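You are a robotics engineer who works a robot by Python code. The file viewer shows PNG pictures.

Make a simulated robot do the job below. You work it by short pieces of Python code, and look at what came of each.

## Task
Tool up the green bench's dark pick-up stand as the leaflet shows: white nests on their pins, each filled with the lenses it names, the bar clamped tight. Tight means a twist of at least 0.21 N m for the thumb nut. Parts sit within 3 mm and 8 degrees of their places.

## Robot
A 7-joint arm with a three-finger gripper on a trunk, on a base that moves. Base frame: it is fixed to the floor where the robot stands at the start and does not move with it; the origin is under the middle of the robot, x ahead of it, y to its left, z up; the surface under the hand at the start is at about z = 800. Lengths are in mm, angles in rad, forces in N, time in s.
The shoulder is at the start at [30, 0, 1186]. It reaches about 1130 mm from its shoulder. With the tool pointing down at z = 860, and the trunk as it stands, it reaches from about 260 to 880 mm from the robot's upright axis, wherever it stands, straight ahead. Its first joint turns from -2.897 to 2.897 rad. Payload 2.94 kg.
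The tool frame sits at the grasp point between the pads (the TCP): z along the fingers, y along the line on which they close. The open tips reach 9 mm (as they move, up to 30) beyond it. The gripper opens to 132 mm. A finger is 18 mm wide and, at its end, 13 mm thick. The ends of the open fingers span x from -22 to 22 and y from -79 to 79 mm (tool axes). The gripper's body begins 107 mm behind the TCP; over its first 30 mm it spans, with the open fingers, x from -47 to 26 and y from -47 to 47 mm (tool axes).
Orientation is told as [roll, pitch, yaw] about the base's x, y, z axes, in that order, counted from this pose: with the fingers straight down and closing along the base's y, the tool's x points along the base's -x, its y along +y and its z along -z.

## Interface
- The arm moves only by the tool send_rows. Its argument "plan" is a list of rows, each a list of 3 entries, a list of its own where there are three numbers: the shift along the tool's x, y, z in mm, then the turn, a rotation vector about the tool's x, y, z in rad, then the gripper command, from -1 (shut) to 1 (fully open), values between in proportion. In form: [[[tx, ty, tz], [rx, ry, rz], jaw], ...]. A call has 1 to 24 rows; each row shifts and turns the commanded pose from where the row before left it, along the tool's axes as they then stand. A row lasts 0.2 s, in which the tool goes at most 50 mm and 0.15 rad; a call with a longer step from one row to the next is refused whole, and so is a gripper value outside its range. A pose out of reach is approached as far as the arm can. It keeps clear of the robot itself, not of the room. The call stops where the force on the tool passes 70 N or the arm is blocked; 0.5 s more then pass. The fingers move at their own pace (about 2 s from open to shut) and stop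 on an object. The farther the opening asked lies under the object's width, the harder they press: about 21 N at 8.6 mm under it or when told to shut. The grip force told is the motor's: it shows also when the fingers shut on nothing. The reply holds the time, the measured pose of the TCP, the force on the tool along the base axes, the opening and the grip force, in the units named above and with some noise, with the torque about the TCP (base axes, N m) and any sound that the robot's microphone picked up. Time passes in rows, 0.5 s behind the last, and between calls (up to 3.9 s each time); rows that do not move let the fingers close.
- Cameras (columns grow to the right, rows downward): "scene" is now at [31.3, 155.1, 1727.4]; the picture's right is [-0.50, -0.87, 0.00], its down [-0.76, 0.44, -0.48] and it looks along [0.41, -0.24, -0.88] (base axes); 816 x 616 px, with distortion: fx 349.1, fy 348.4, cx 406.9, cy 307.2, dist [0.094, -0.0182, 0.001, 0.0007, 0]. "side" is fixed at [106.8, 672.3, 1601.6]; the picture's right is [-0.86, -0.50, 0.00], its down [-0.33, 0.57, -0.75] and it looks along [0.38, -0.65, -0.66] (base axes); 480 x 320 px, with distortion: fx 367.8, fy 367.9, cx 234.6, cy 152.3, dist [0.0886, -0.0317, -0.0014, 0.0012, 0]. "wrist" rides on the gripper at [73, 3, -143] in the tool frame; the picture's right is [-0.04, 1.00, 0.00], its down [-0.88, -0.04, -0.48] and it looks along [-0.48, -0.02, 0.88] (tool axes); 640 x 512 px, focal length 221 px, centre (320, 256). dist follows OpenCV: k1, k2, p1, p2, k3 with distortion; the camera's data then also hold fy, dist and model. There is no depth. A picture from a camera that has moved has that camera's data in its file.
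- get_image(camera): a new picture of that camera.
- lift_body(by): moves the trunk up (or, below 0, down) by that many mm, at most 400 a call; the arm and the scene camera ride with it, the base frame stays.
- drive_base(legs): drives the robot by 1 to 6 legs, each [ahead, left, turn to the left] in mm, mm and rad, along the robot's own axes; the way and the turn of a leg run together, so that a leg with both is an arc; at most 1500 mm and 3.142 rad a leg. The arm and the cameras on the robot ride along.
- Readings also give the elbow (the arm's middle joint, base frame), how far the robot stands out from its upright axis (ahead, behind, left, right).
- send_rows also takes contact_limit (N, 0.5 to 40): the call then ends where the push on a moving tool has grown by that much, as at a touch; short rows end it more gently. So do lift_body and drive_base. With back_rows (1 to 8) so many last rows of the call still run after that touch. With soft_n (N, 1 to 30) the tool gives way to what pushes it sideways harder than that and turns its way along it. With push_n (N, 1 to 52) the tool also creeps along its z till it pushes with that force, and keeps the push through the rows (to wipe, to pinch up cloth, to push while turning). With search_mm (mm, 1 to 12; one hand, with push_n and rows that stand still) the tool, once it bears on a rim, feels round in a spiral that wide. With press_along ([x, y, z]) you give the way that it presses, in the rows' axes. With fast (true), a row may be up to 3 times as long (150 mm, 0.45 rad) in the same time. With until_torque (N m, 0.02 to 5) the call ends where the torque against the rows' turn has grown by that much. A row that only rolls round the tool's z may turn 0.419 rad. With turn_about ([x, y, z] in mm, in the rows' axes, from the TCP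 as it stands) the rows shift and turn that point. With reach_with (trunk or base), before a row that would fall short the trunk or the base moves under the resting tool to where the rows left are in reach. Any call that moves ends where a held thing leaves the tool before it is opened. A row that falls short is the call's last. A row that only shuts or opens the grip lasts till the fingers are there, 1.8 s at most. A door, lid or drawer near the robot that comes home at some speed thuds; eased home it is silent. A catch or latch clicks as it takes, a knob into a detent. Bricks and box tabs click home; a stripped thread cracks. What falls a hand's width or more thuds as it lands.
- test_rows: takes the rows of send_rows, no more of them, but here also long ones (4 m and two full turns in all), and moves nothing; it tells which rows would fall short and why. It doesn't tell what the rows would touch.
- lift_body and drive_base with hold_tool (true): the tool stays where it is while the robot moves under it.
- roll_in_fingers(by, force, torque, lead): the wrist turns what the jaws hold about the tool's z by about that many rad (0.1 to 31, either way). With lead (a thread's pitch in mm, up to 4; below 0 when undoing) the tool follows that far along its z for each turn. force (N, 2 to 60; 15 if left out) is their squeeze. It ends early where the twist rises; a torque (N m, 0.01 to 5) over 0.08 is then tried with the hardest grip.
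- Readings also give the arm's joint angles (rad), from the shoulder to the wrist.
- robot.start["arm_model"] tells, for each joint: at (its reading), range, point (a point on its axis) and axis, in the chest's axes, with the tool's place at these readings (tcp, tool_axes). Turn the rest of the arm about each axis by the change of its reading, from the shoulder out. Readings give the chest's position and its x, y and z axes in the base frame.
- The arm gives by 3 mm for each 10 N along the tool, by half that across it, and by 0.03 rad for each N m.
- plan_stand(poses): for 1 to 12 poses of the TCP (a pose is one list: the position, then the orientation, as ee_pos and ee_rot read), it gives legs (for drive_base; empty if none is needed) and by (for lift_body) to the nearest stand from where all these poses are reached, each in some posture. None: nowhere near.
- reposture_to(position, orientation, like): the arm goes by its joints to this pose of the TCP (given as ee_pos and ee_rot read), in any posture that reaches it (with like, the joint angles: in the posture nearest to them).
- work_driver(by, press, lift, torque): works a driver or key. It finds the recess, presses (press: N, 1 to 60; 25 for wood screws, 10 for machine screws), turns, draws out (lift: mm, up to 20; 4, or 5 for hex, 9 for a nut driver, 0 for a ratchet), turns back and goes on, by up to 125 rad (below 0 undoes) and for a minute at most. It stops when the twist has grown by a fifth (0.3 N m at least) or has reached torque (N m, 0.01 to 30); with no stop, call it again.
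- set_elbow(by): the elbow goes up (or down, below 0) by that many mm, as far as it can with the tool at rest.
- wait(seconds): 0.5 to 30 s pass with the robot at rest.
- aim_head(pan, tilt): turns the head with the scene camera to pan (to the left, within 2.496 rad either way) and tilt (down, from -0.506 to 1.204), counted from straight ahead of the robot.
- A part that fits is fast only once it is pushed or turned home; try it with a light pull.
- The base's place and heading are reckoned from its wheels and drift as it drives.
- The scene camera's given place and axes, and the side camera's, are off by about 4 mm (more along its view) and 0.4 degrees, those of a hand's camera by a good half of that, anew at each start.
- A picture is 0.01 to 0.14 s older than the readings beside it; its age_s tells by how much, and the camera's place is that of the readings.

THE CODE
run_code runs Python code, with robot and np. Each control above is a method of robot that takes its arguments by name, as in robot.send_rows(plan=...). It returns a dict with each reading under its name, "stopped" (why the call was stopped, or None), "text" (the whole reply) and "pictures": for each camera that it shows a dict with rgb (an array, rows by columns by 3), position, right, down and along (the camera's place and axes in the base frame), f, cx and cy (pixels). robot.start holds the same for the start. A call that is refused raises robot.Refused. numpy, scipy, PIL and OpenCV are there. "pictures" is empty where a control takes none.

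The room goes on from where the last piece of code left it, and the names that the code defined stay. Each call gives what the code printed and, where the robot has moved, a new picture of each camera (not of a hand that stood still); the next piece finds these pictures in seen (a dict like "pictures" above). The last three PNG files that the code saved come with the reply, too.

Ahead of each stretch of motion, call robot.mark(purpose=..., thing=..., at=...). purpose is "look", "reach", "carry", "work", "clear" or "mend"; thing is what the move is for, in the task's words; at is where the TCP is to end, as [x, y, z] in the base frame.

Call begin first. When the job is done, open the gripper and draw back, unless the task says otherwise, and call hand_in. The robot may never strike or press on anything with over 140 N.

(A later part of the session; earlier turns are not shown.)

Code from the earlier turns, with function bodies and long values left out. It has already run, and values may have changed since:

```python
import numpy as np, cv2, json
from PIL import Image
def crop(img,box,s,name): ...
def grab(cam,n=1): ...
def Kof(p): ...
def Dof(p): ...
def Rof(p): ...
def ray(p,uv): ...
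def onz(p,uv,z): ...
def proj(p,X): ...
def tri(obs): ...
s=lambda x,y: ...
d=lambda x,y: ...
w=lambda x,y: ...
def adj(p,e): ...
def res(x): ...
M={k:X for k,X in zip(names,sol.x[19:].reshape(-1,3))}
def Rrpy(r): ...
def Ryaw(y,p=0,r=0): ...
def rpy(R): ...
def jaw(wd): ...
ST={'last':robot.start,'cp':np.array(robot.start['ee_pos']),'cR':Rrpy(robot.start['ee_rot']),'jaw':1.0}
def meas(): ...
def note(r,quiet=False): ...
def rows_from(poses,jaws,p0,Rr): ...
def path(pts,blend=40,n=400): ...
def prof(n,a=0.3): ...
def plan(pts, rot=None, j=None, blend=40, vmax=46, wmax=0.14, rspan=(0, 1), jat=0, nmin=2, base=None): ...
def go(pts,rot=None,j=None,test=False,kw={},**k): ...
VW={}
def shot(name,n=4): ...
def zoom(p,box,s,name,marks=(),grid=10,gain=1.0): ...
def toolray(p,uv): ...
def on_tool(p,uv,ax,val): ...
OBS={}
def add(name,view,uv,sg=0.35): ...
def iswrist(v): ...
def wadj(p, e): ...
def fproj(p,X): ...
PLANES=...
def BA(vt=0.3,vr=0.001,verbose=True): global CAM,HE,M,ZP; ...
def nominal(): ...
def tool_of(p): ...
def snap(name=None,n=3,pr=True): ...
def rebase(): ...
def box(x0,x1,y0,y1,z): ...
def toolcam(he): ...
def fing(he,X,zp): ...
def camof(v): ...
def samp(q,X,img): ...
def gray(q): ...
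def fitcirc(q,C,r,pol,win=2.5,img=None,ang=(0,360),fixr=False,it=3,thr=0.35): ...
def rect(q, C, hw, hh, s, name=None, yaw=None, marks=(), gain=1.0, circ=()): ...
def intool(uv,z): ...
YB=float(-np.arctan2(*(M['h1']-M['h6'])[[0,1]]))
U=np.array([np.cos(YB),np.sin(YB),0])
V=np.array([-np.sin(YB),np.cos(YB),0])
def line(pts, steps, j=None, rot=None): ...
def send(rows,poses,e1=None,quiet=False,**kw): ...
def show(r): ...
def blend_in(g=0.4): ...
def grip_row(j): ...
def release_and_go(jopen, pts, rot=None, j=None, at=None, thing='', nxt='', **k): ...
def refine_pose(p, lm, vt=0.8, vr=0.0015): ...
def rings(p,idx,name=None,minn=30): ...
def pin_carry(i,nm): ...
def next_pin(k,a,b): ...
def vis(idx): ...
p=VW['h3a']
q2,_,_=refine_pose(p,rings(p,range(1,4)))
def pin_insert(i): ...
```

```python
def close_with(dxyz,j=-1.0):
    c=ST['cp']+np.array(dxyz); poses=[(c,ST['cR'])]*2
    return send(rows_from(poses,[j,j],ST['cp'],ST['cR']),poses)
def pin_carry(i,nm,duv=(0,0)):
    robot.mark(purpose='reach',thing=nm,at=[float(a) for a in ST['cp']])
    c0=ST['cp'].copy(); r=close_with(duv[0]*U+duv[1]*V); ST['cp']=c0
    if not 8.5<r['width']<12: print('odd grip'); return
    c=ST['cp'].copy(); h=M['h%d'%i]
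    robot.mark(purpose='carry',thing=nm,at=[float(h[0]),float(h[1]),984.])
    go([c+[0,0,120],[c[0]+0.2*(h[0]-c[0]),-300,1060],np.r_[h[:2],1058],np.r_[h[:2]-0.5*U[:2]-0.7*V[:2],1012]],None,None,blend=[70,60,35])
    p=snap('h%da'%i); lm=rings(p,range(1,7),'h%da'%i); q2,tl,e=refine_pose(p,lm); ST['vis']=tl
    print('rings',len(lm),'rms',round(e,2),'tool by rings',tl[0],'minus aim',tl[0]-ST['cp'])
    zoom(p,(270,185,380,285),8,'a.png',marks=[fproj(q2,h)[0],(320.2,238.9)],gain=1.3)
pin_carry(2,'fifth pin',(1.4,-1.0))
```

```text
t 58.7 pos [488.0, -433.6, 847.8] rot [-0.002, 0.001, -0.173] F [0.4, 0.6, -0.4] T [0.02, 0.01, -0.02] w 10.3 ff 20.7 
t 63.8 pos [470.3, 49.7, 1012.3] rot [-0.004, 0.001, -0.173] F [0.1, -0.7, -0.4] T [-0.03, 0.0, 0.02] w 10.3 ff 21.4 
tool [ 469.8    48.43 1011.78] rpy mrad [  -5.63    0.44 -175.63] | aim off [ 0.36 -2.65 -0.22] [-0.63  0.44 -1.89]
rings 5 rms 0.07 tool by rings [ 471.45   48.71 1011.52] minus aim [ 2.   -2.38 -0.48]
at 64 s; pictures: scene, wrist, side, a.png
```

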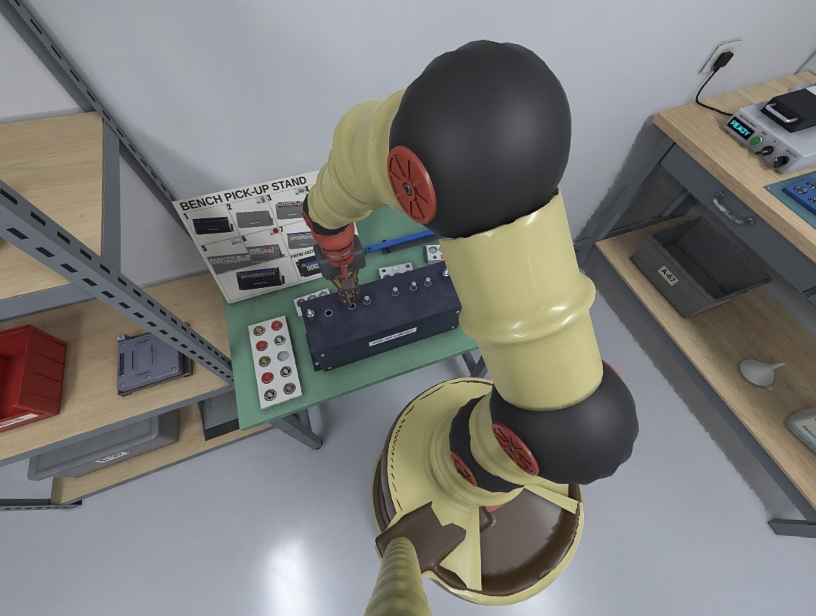

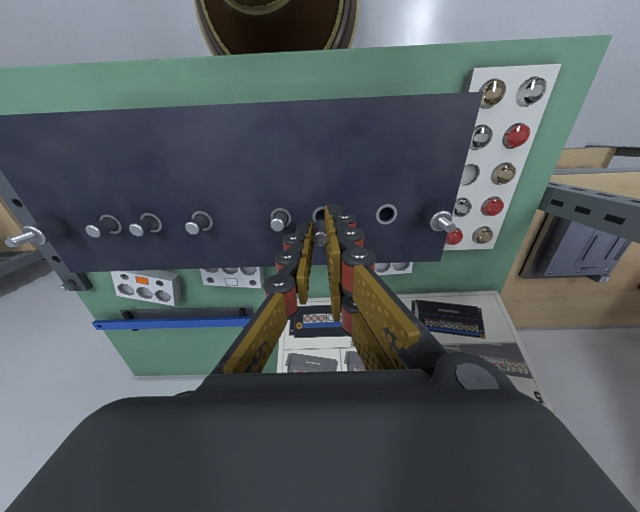

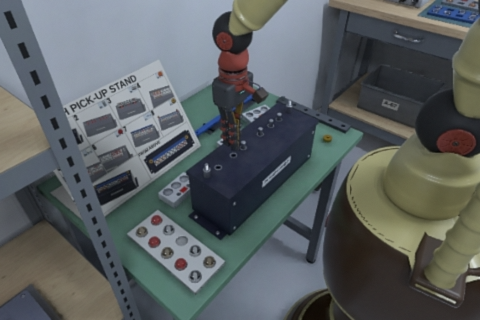

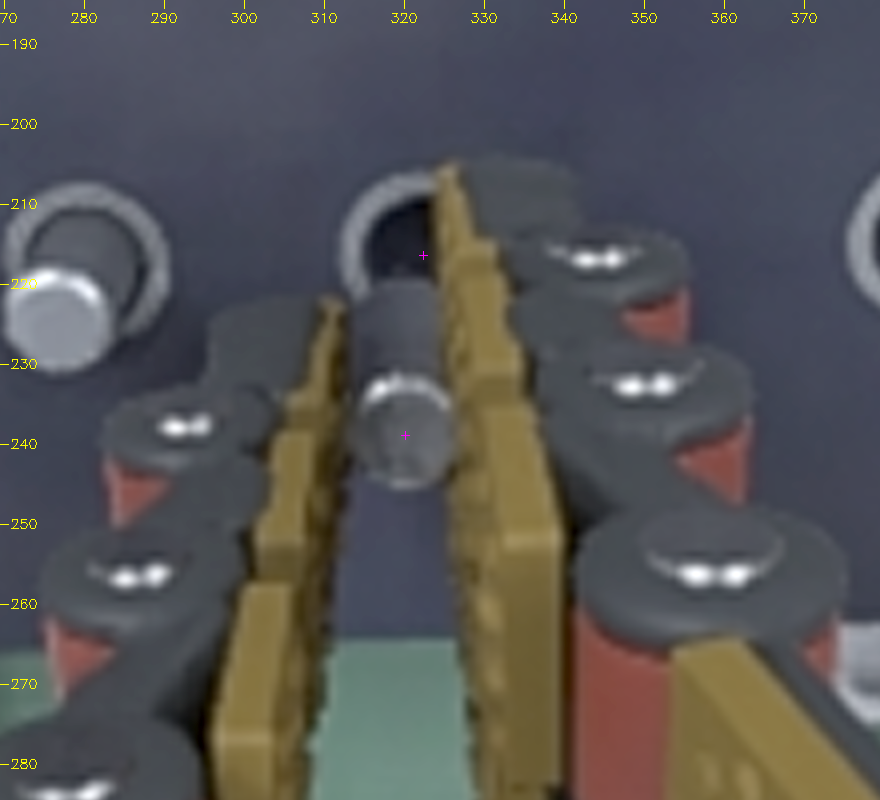

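```python
def pin_insert(i):
    t,R=ST['vis']; ST['cp']=0.9*t+0.1*ST['cp']
    xy=(M['h%d'%i]-R@np.array([-0.55,0.65,48.5]))[:2]
    rows,poses=line([np.r_[xy,1003],np.r_[xy,979]],[5,4])
    r=send(rows,poses,contact_limit=6)
    return r['ee_pos'][2]<987
if pin_insert(2): next_pin(6,'fifth pin','sixth pin')
```

```text
t 66.0 pos [468.4, 50.7, 983.2] rot [-0.004, 0.001, -0.173] F [-0.1, -0.6, 1.0] T [0.01, -0.01, 0.0] w 10.3 ff 21.0 STOP
   > stopped in row 8: the force on the tool changed by as much as was asked; the commanded pose now lies on the row's line, as far along as the tool got
t 67.0 pos [467.8, 50.6, 983.0] rot [-0.005, 0.001, -0.175] F [0.0, 0.3, 0.5] T [0.0, 0.02, 0.02] w 26.2 ff 0.1 
   > mean force: [0.2, -0.2, 1.0]
t 72.4 pos [534.9, -441.0, 849.7] rot [-0.004, 0.001, -0.175] F [-0.1, -0.6, -0.2] T [0.02, 0.0, -0.02] w 26.2 ff 0.1 
tool [ 533.77 -441.81  849.22] rpy mrad [  -6.85    0.52 -174.3 ] | aim off [-3.76  1.22  0.62] [-1.85  0.52 -0.56]
at 72 s; pictures: scene, wrist, side, a.png
```

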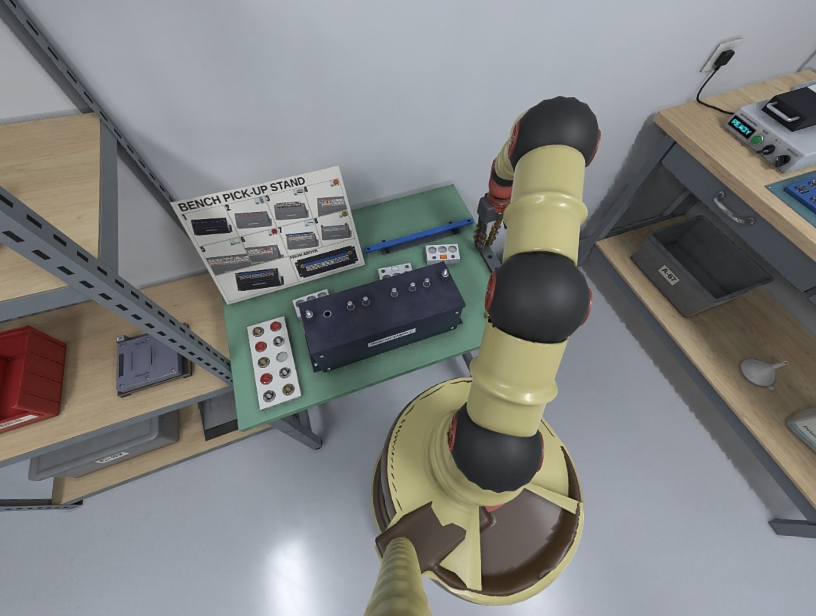

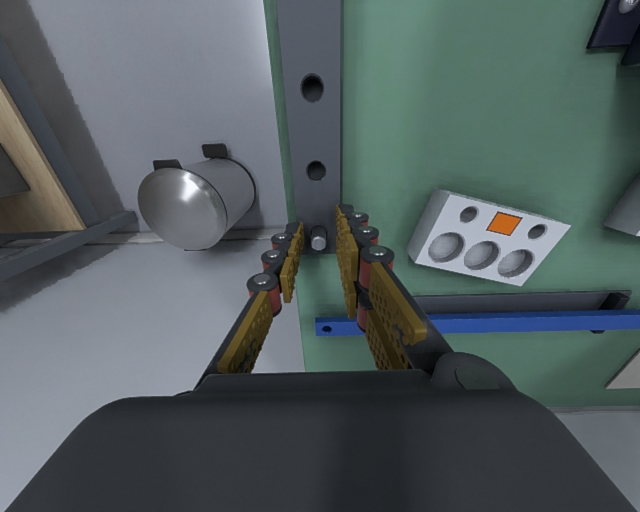

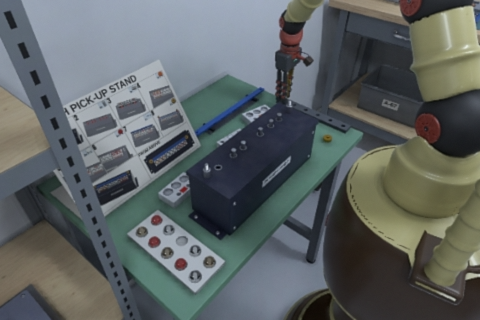

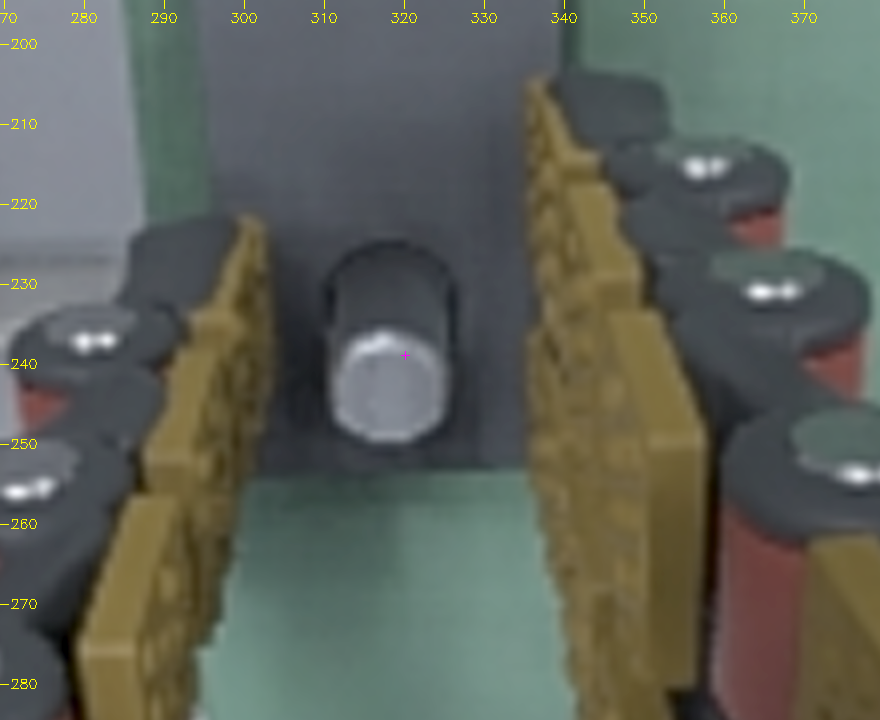

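```python
def pin_carry(i,nm,duv=(0,0)):
    robot.mark(purpose='reach',thing=nm,at=[float(a) for a in ST['cp']])
    r=close_with(duv[0]*U+duv[1]*V)
    if not 8.5<r['width']<12: print('odd grip'); return
    c=ST['cp'].copy(); h=M['h%d'%i]
    robot.mark(purpose='carry',thing=nm,at=[float(h[0]),float(h[1]),984.])
    go([c+[0,0,120],[c[0]+0.2*(h[0]-c[0]),-310,1060],np.r_[h[:2],1058],np.r_[h[:2]-0.5*U[:2]-0.7*V[:2],1012]],None,None,blend=[70,60,30])
    p=snap('h%da'%i); lm=rings(p,range(1,7),'h%da'%i); q2,tl,e=refine_pose(p,lm); ST['vis']=tl
    print('rings',len(lm),'rms',round(e,2),'tool by rings',tl[0],'minus aim',tl[0]-ST['cp'])
    zoom(p,(270,185,400,285),8,'a.png',marks=[fproj(q2,h)[0],(320.2,238.9)],gain=1.3)
pin_carry(1,'sixth pin',(3.0,-1.2))
zoom(VW['h1a'],(380,50,530,260),7,'b.png')
zoom(VW['p6'],(400,175,600,345),7,'c.png')
```

```text
t 73.3 pos [538.4, -444.2, 849.6] rot [-0.004, 0.003, -0.175] F [0.3, 0.0, -1.1] T [0.02, 0.01, 0.01] w 9.7 ff 19.4 
t 79.0 pos [480.2, 110.6, 1013.4] rot [-0.005, 0.003, -0.175] F [0.2, 0.4, -0.2] T [-0.01, 0.03, 0.02] w 9.7 ff 20.4 
tool [ 478.74  112.18 1011.99] rpy mrad [  -3.97    3.36 -174.17] | aim off [-1.22  2.19 -0.01] [ 1.03  3.36 -0.43]
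rings 6 rms 0.08 tool by rings [ 480.71  110.78 1012.37] minus aim [0.75 0.78 0.37]
at 79 s; pictures: scene, wrist, side, a.png, b.png, c.png
```

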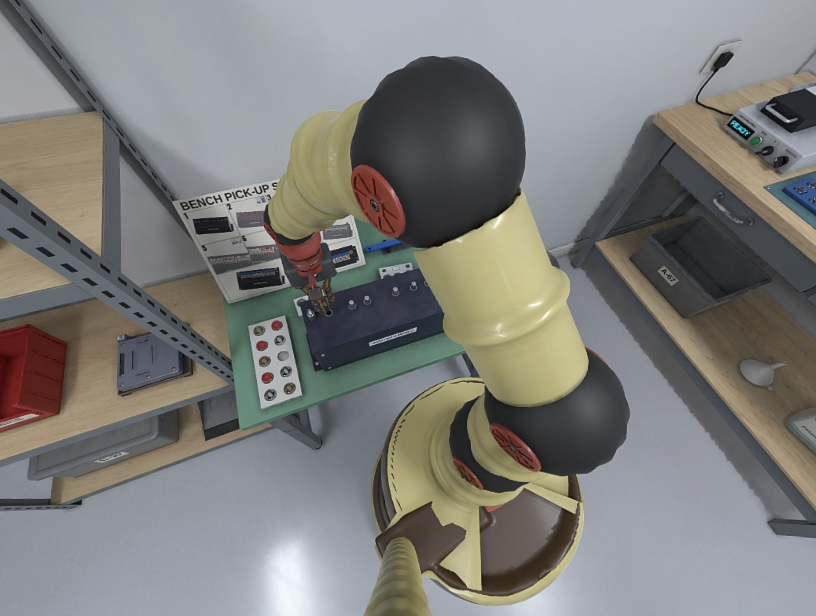

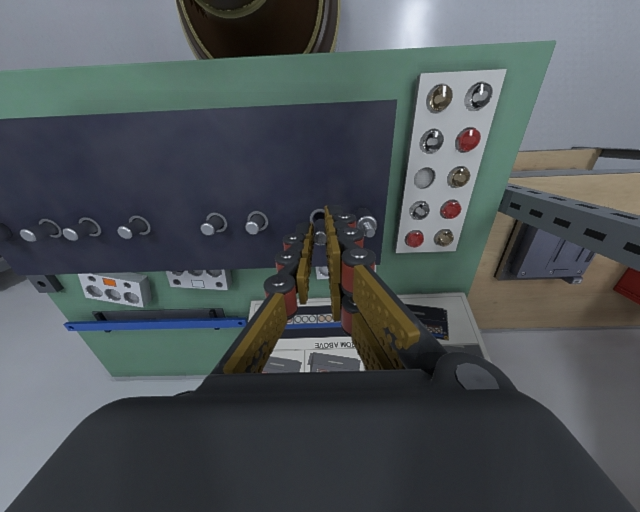

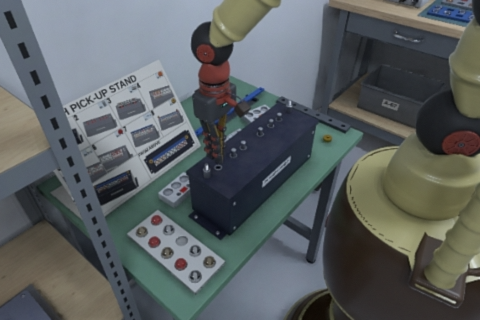

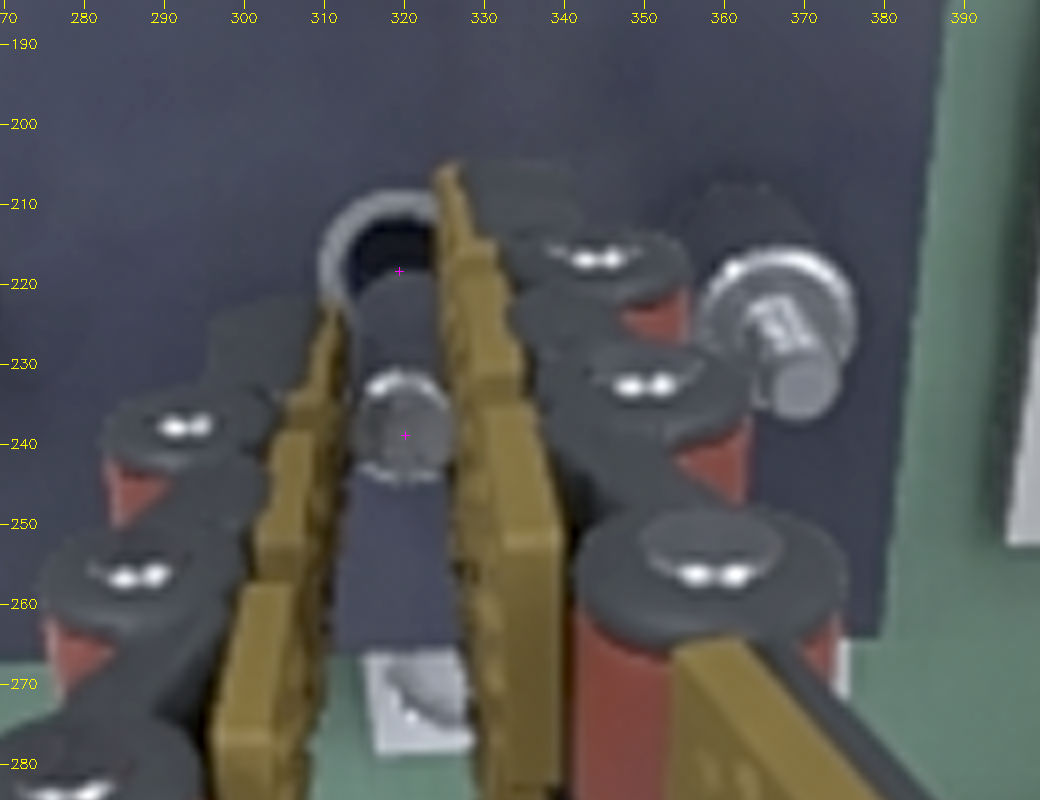

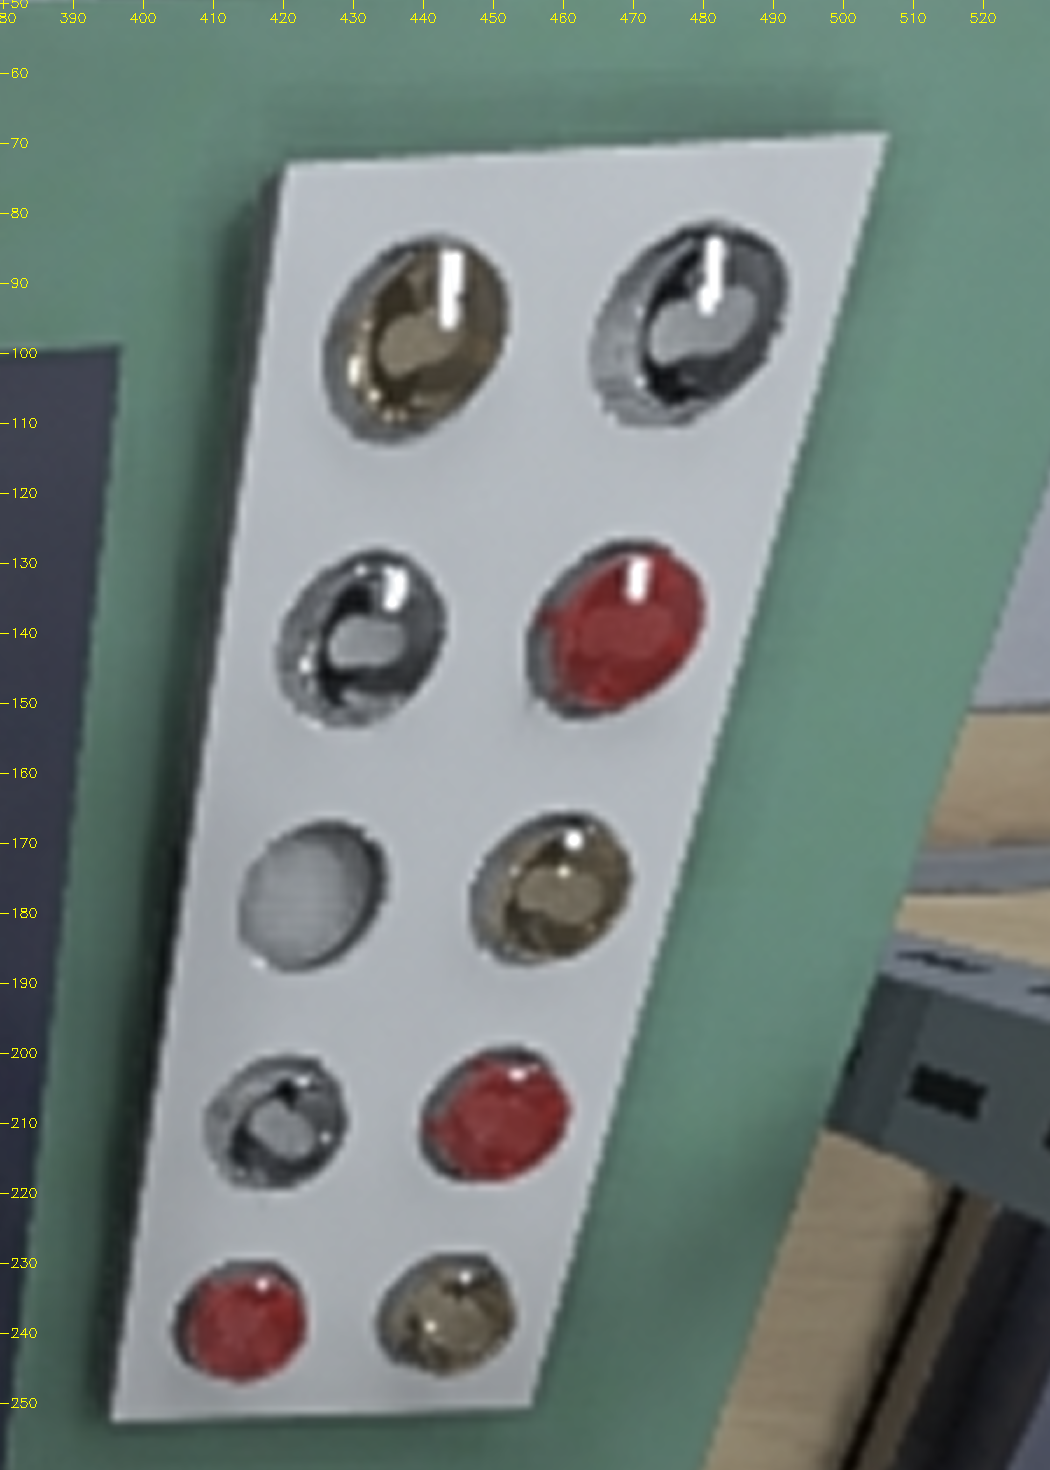

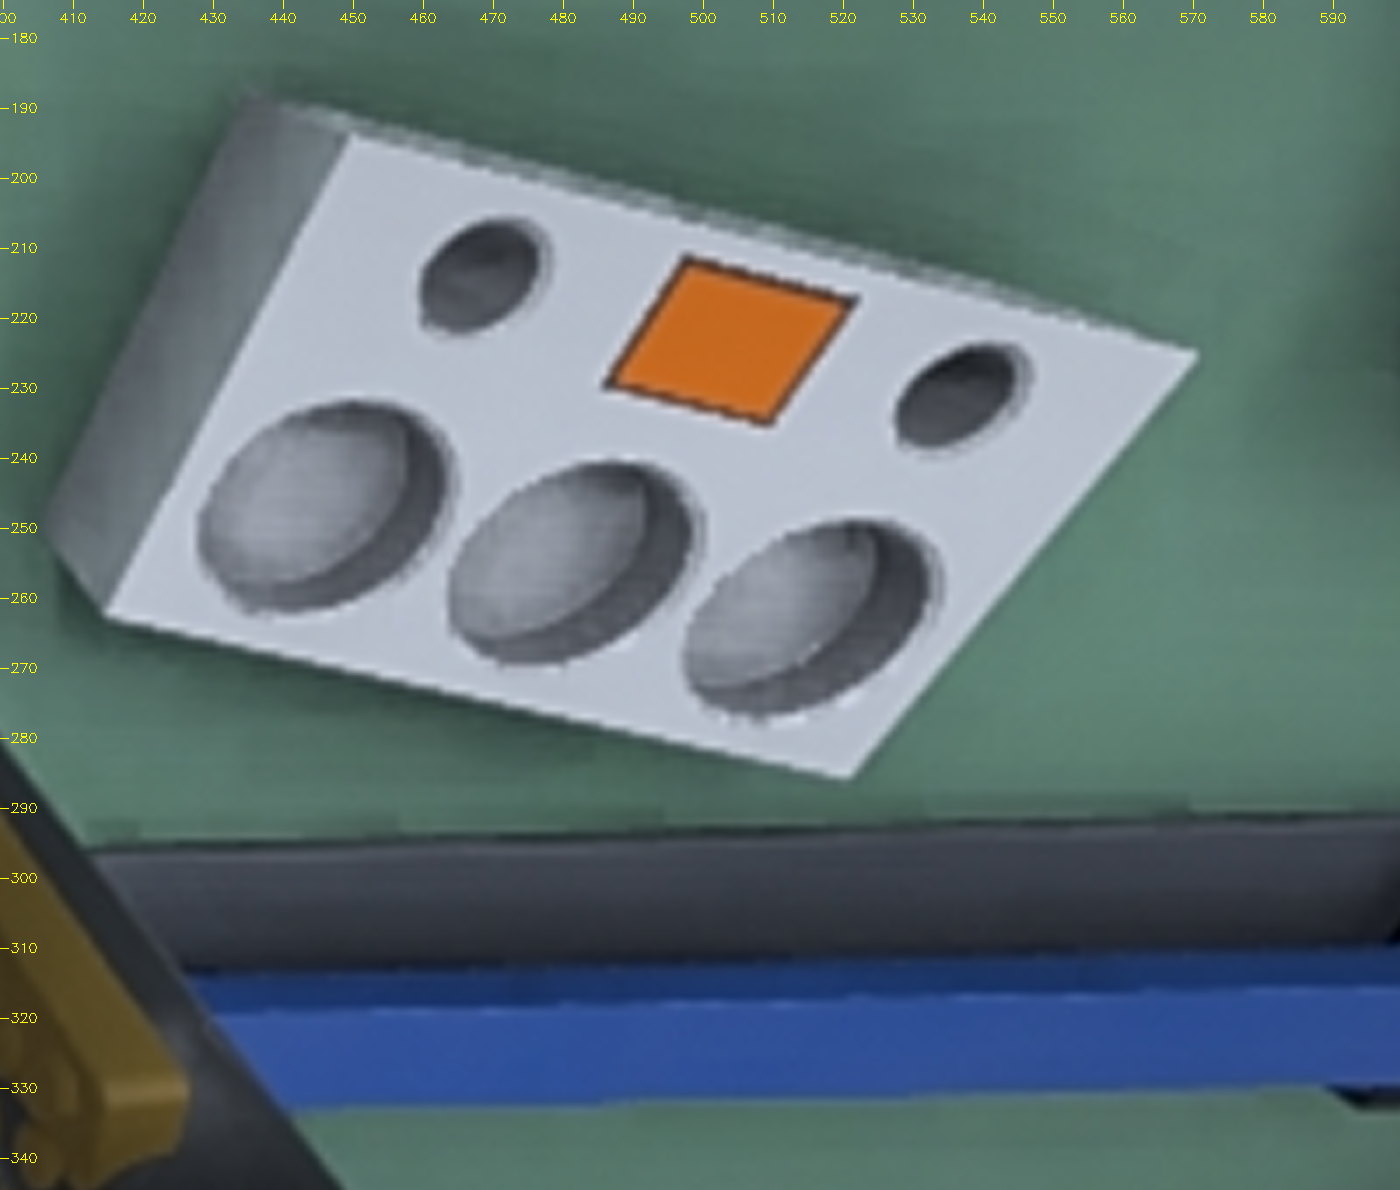

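```python
ok=pin_insert(1); print(ok)
p=snap('h1b'); lm=rings(p,range(1,7),'h1b'); q2,tl,e=refine_pose(p,lm); print(len(lm),e,tl[0],tl[0]-ST['cp'])
tc=toolcam(HE)
def intool_x(uv,x):
    o,d_=ray(tc,uv); return o+d_*(x-o[0])/d_[0]
for n,uv in [('k1',(344.5,217.5)),('k1 outer',(356,218)),('k2',(350.5,233)),('k2 outer',(363.3,234)),('k3',(358.5,257)),('k3 outer',(375.3,257)),('tip outer',(341,207))]: print(n,intool_x(uv,22))
zoom(p,(290,185,420,285),9,'a.png',gain=1.3)
ims=[zoom(VW[v],b,6,None) for v,b in (('h5a',(195,255,345,315)),('h3a',(125,255,275,315)),('h2a',(105,255,275,315)))]
Wd=max(i.shape[1] for i in ims); Image.fromarray(np.vstack([np.pad(i,((0,0),(0,Wd-i.shape[1]),(0,0))) for i in ims])).save('b.png')
ims=[zoom(VW[v],b,6,None) for v,b in (('h6a',(450,245,600,290)),('h5a',(420,245,570,290)),('h4a',(400,245,550,290)),('p3',(520,290,640,370)))]
Wd=max(i.shape[1] for i in ims); Image.fromarray(np.vstack([np.pad(i,((0,0),(0,Wd-i.shape[1]),(0,0))) for i in ims])).save('c.png')
```

```text
t 81.2 pos [480.1, 108.4, 984.2] rot [-0.008, 0.0, -0.173] F [2.1, -1.7, -1.2] T [-0.03, -0.07, -0.02] w 9.7 ff 20.9 STOP
   > stopped in row 8: the force on the tool changed by as much as was asked; the commanded pose now lies on the row's line, as far along as the tool got
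True
tool [479.82 109.76 984.86] rpy mrad [  -8.46    0.77 -173.25] | aim off [-0.25 -0.49  0.66] [-3.46  0.77  0.49]
5 0.09499448323699668 [480.48 110.17 984.58] [ 0.42 -0.08  0.38]
k1 [22.   17.64 -2.08]
k1 outer [22.   24.83 -4.01]
k2 [ 22.    18.4  -28.15]
k2 outer [ 22.    25.02 -30.23]
k3 [ 22.    18.64 -55.31]
k3 outer [ 22.    25.85 -55.88]
tip outer [22.   17.36 21.97]
at 81 s; pictures: scene, wrist, side, a.png, b.png, c.png
```

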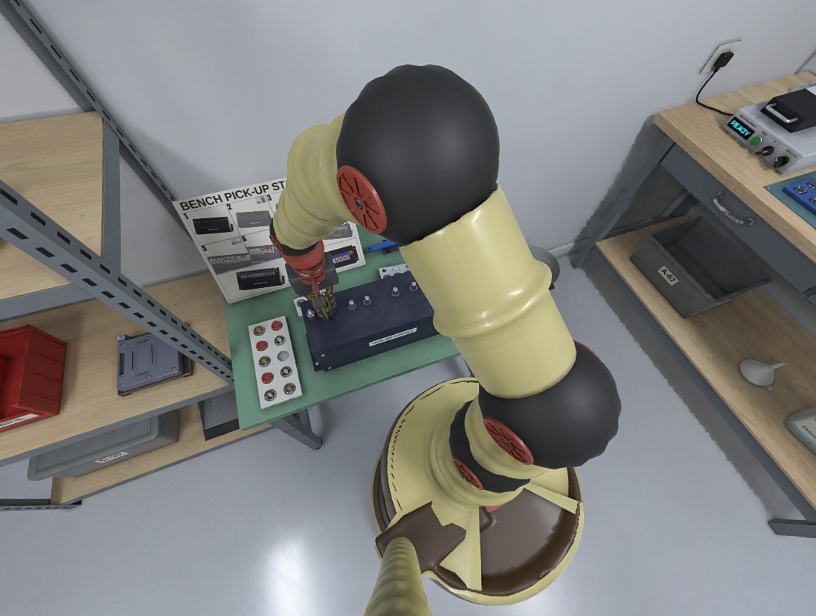

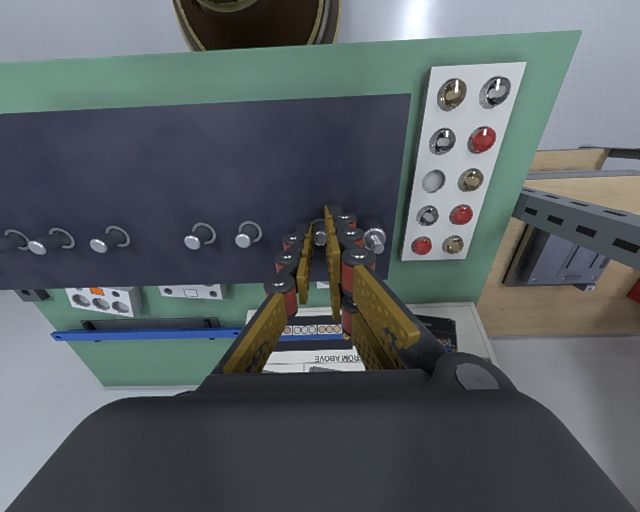

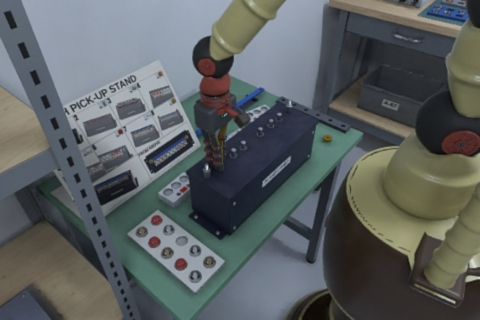

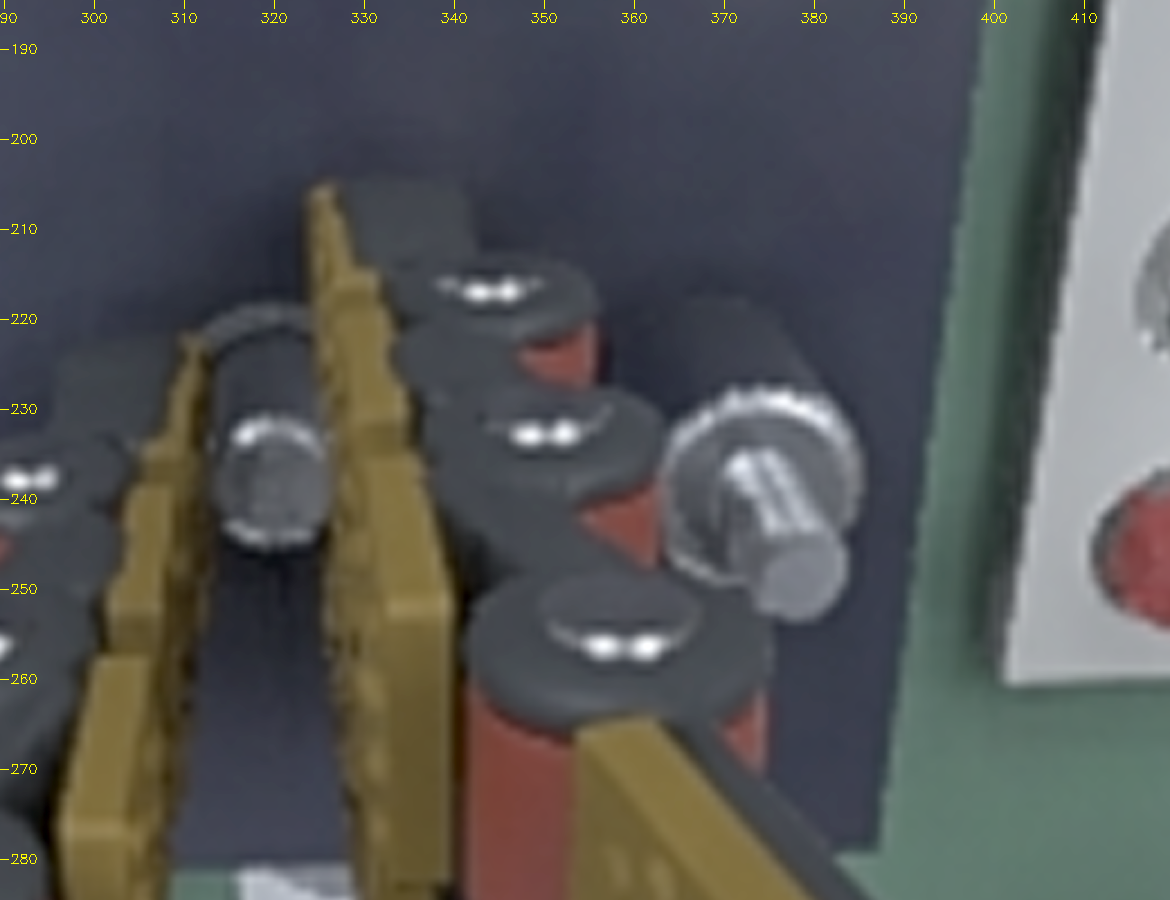

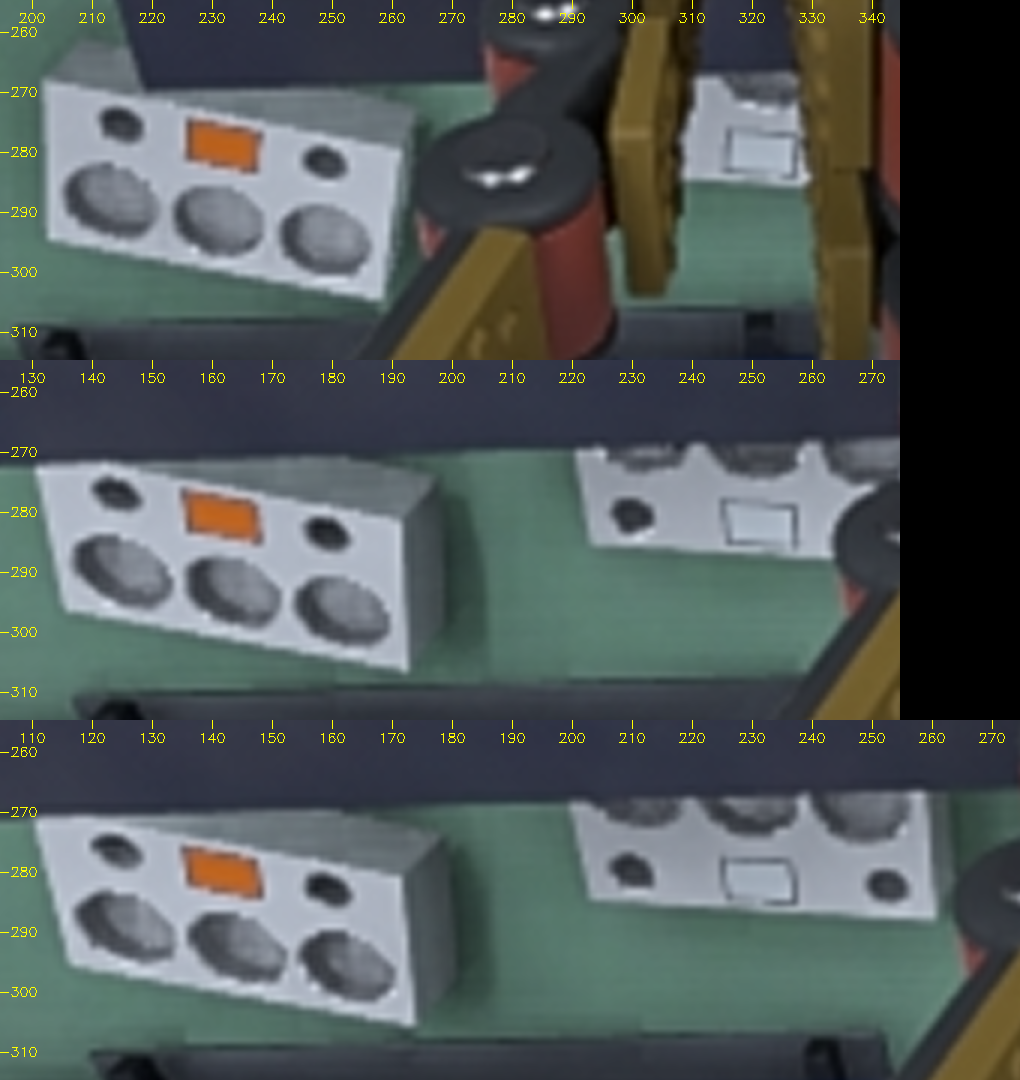

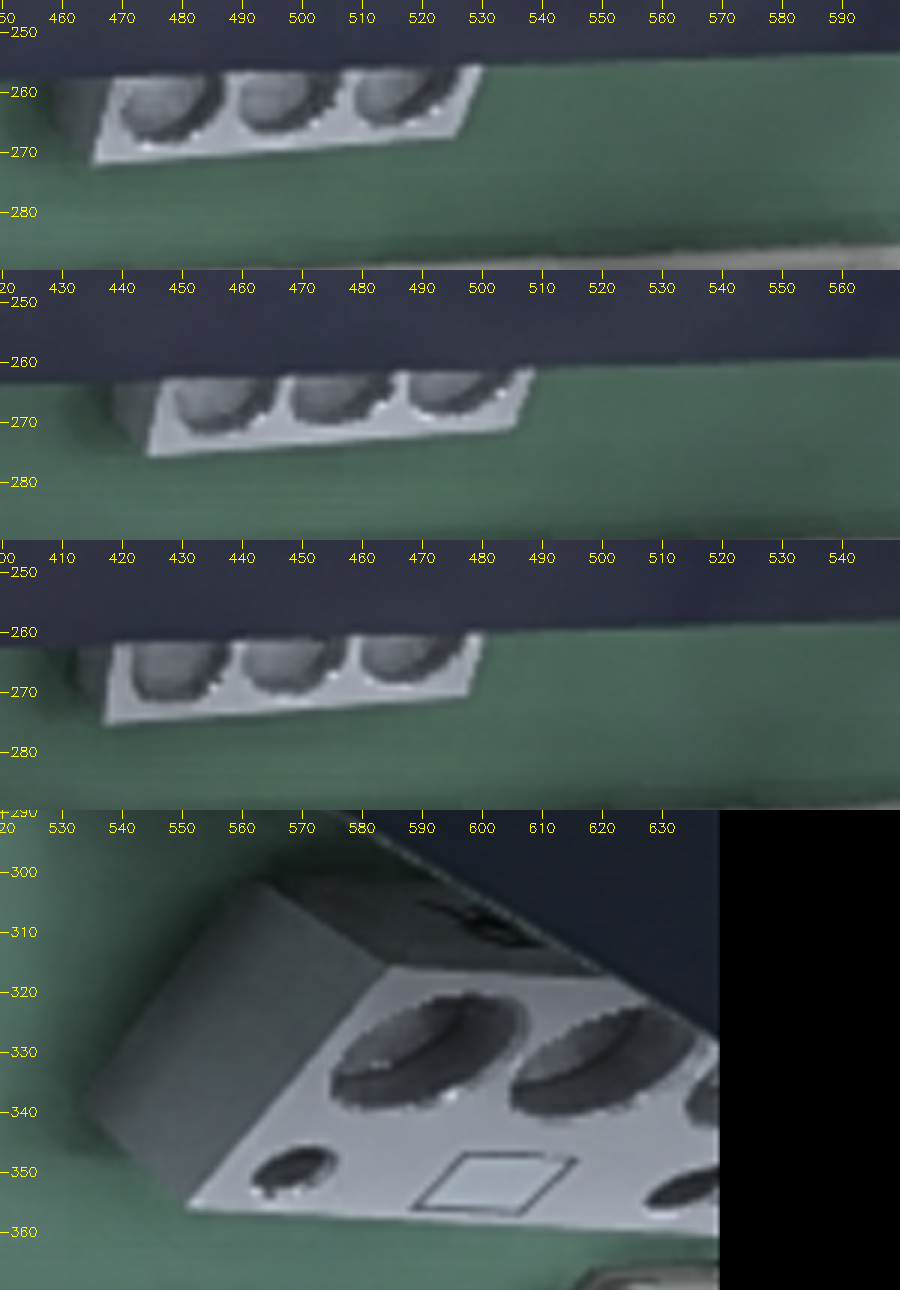

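```python
for v,dct in {'p6':dict(nA=(449.5,193.6),nB=(571,225),nC=(521,286),nD=(414.2,262.6)),
 'h5a':dict(nA=(201.8,268.2),nB=(261.6,279.3),nC=(258.4,305),nD=(202.5,294.6),nrFR=(444.3,275.6),nrFL=(505.4,270.7)),
 'h3a':dict(nB=(191.6,281.2),nC=(193,306.8),nD=(135.4,296.5),nwFR=(223,285.5)),
 'h2a':dict(nB=(171.3,280.6),nC=(174,305.8),nD=(116,295.5),nwFR=(202.8,284.4),nwFL=(260.8,287.8)),
 'p3':dict(nwFR=(550.7,356),nwNR=(584.5,315.6)),'h6a':dict(nrFR=(465,272),nrFL=(525.6,267.3),nA=(225.8,264.6),nD=(225,291.2)),'h4a':dict(nrFR=(417,275.2),nrFL=(477.6,270.6)),
 'h1a':dict(nrFR=(316.4,278.7),studL=(369.7,233.2),postL=(366.6,225.3),topNL=(397,99),topFL=(379.7,264.2)),'h1b':dict(studL=(378.4,248.5),postL=(374.2,238.9),topFL=(387.3,279.2))}.items():
    for k,uv in dct.items(): add(k,v,uv,0.35)
add('orangeTag','p6',(504.1,223.2),.3); add('pin6','p6',(318.2,243.0),.4); add('pin3','p3',(319.4,239.4),.4)
PLANES['nest']=lambda k:k[0]=='n' and k!='nut' and not k.startswith('nut')
for k in ('studL','studR'):
    for v in ('S0','D0'): OBS[k][v]=(OBS[k][v][0],1.2)
M['postL']=M['studL']-[0,0,16]
BA(vt=0.8,vr=0.0015)
print(toolcam(HE)['position'])
for k in M:
    if k[0] in 'nh' or k[:4] in('stud','post') or k[:3]=='top': print(k,M[k])
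n_=np.linalg.norm; print(n_(M['nA']-M['nB']),n_(M['nC']-M['nD']),n_(M['nA']-M['nD']),n_(M['nB']-M['nC']),n_(M['nrFR']-M['nrFL']))
q=CAM['p6']; zn=ZP['nest']
ex=(M['nB']-M['nA']+M['nC']-M['nD']); ex[2]=0; ex/=n_(ex); ey=np.array([ex[1],-ex[0],0]); Cn=(M['nA']+M['nB']+M['nC']+M['nD'])/4
for uv,r0 in [((468.7,214),7),((537,231),7),((446.5,247),15),((481.5,255),15),((515,263),15)]:
    C,r_,n=fitcirc(q,onz(q,uv,zn),r0,1); print('circle',(C-Cn)@ex,(C-Cn)@ey,r_,n)
rect(q,Cn,65,45,9,'a.png',yaw=np.arctan2(ey[1],ey[0]))
```

```text
cost 48.0 dof 281 HE [0.13 2.59 4.68] [-0.11 -0.1  -0.08] sd [0.39 0.51 2.2 ] [0.1  0.06 0.07]
{'stand': (949.7, 2.1), 'pins': (833.2, 2.2), 'strip': (813.0, 2.3), 'bench': (799.1, 2.6), 'nest': (824.8, 2.2)}
  D0 [-1.3   0.05 -0.02] [ 0.12  0.17 -0.17] rms 0.25 []
  S0 [-0.86 -3.73  1.11] [-0.69  0.23 -0.13] rms 0.22 []
  h1a [ 0.58 -1.34  0.01] [-0.1  -0.06  0.02] rms 0.10 []
  h1b [-0.37  0.19 -0.49] [ 0.02  0.03 -0.06] rms 0.06 []
  h2a [ 0.43  0.13 -0.05] [ 0.05 -0.01  0.11] rms 0.07 []
  h3a [-0.13  0.71 -0.48] [ 0.04  0.06 -0.06] rms 0.11 []
  h4a [ 0.45 -0.1   0.34] [-0.01  0.02  0.01] rms 0.08 []
  h5a [-0.4  -0.65 -0.51] [-0.01 -0.   -0.07] rms 0.10 []
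  h6a [-0.86  0.05  0.39] [-0.05  0.06 -0.04] rms 0.52 [('topFL', [3.6, -0.6])]
  h6b [0.55 0.66 0.02] [ 0.   -0.02  0.02] rms 0.02 []
  p1 [ 0.03 -0.26  0.4 ] [-0.02  0.    0.04] rms 0.10 []
  p1b [ 0.03 -0.37 -0.69] [-0.01  0.02 -0.02] rms 0.13 []
  p3 [-0.8   1.08 -0.05] [0.05 0.01 0.  ] rms 0.14 []
  p6 [0.56 0.5  0.48] [ 0.04 -0.04 -0.02] rms 0.09 []
  w0 [-0.05 -0.54  0.54] [-0.01 -0.08  0.08] rms 0.19 []
[  68.76    3.62 -139.64]
h1 [479.85 110.63 950.11]
h2 [469.34  51.68 949.97]
h3 [462.29  12.31 949.91]
h4 [448.91 -62.52 949.73]
h5 [ 440.06 -111.76  949.64]
h6 [ 433.04 -151.21  949.63]
nut [ 316.92 -311.31  814.53]
topNL [401.08 187.15 949.62]
topNR [ 330.41 -205.26  949.43]
topFL [543.1  161.71 949.42]
studL [487.64 149.96 987.86]
studR [ 424.32 -200.96  988.58]
topFR [ 472.14 -230.44  950.02]
postL [485.41 149.77 976.26]
nA [ 524.46 -341.53  824.89]
nB [ 569.78 -247.69  824.68]
nC [ 624.38 -273.57  824.81]
nD [ 578.74 -367.59  824.77]
nrFR [630.14  70.9  824.86]
nrFL [642.74 174.29 824.77]
nwFR [ 589.9  -196.03  824.69]
104.20668547804176 104.50876032694342 60.219340982696444 60.41805159971415 104.15192447738315
circle -30.783901192411413 -19.251099031895368 6.247890506355883 66
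circle 29.038966770509305 -19.156208901656115 6.1284996463871675 67
circle -33.43252826314322 10.655292826555245 14.037000311504812 67
circle -0.9022457494733565 10.60390858824316 13.88014880416353 68
circle 31.344072305521628 10.61504511246383 13.876133877785296 65
at 81 s; pictures: a.png
```

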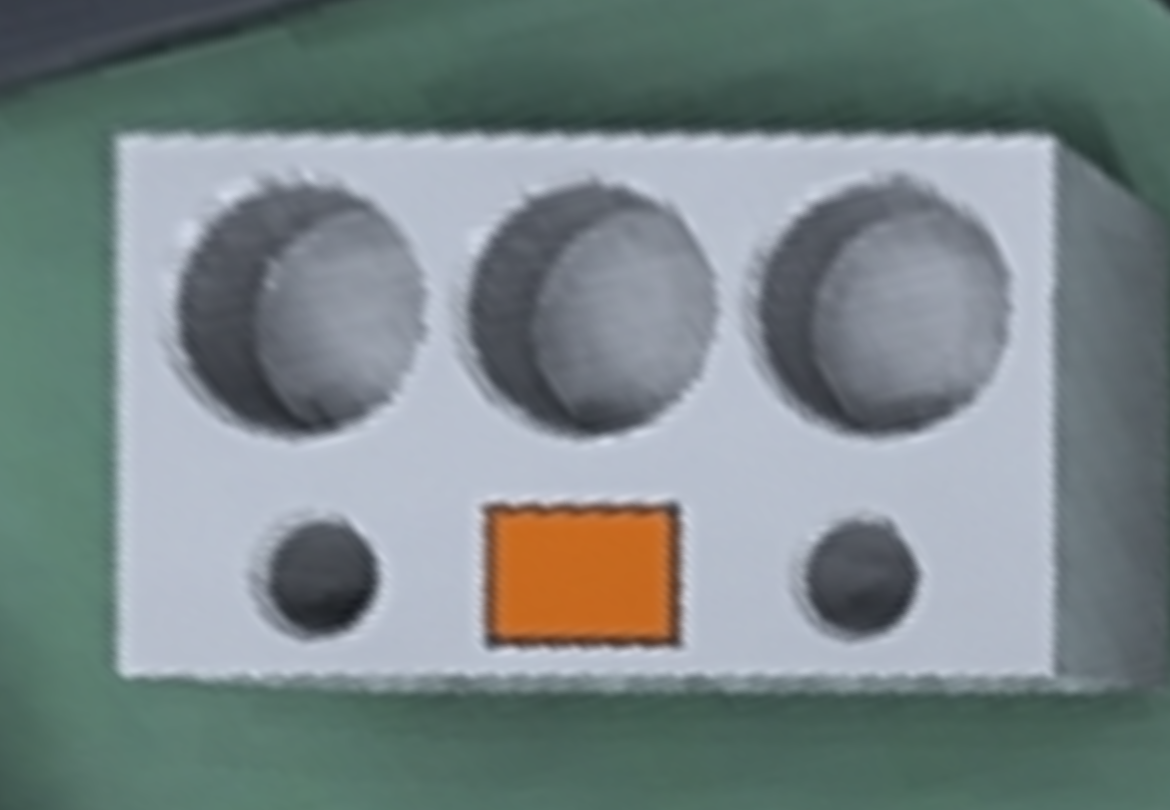

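```python
del OBS['topFL']['h6a']
def plan(pts,rot=None,j=None,blend=40,vmax=47,wmax=0.143,rspan=(0,1),jat=0,nmin=2,acc=2.2):
    p0,Rr=ST['cp'],ST['cR']
    e0=rpy(Rr); e0[2]+=2*np.pi*np.round((ST.get('yaw',0)-e0[2])/(2*np.pi))
    e1=e0 if rot is None else np.array(rot,float)
    f,L=path([p0]+list(pts),blend)
    sd=np.linspace(0,1,801); kk=np.clip((sd-rspan[0])/(rspan[1]-rspan[0]),0,1)
    kk=np.interp(kk,np.linspace(0,1,201),np.r_[0,prof(200,0.18)])
    dt=np.maximum(L/800/vmax,np.diff(kk)*np.linalg.norm(e1-e0)/wmax)+1e-9; tau=np.r_[0,np.cumsum(dt)]
    for n in range(nmin,200):
        ss=np.interp(prof(n,min(0.5,acc/n))*tau[-1],tau,sd)
        poses=[(f(s_),Rrpy(e0+(e1-e0)*np.interp(s_,sd,kk))) for s_ in ss]
        js=[(ST['jaw'] if (j is None or s_<jat) else j) for s_ in ss]
        rows=rows_from(poses,js,p0,Rr)
        if max(np.linalg.norm(r[0]) for r in rows)<=vmax+1 and max(np.linalg.norm(r[1]) for r in rows)<=wmax+0.004: break
    return rows,poses,e1
def yawof(v_): return float(-np.arctan2(v_[0],v_[1]))
def uv_of(y): return np.array([np.cos(y),np.sin(y),0]),np.array([-np.sin(y),np.cos(y),0])
yr=yawof(M['nrFL']-M['nrFR']); Cr=(M['nrFL']+M['nrFR'])/2-30*uv_of(yr)[0]; print(yr,Cr)
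RB=np.array([-0.001,-0.0015,0.0])   # aim that makes the tool stand upright
ST['yaw']=YB
c=ST['cp'].copy()
pts=[c+[0,0,62],np.r_[Cr[:2],1046],np.r_[Cr[:2],885]]
rows,poses,e1=plan(pts,[RB[0],RB[1],yr-np.pi/2],jaw(76),blend=[22,50],rspan=(0.11,0.66),jat=0.14)
for p_,R_ in poses: print(p_,round(rpy(R_)[2],2))
print(robot.test_rows(plan=rows)['text'])
```

```text
-0.12121652813823078 [606.66 126.23 824.82]
[480.07 110.25 996.35] -0.17
[ 480.37  110.29 1028.98] -0.19
[ 492.68  111.85 1044.9 ] -0.33
[ 506.32  113.57 1046.16] -0.48
[ 520.05  115.3  1046.14] -0.62
[ 533.79  117.03 1046.12] -0.76
[ 547.52  118.76 1046.09] -0.9
[ 561.25  120.5  1045.96] -1.05
[ 574.83  122.21 1044.04] -1.19
[ 587.49  123.81 1038.84] -1.33
[ 597.6   125.08 1029.59] -1.48
[ 604.29  125.93 1015.39] -1.62
[606.66 126.23 976.02] -1.69
[606.66 126.23 929.49] -1.69
[606.66 126.23 896.99] -1.69
[606.66 126.23 885.  ] -1.69
every row is in reach
at 81 s; pictures: scene, wrist, side
```

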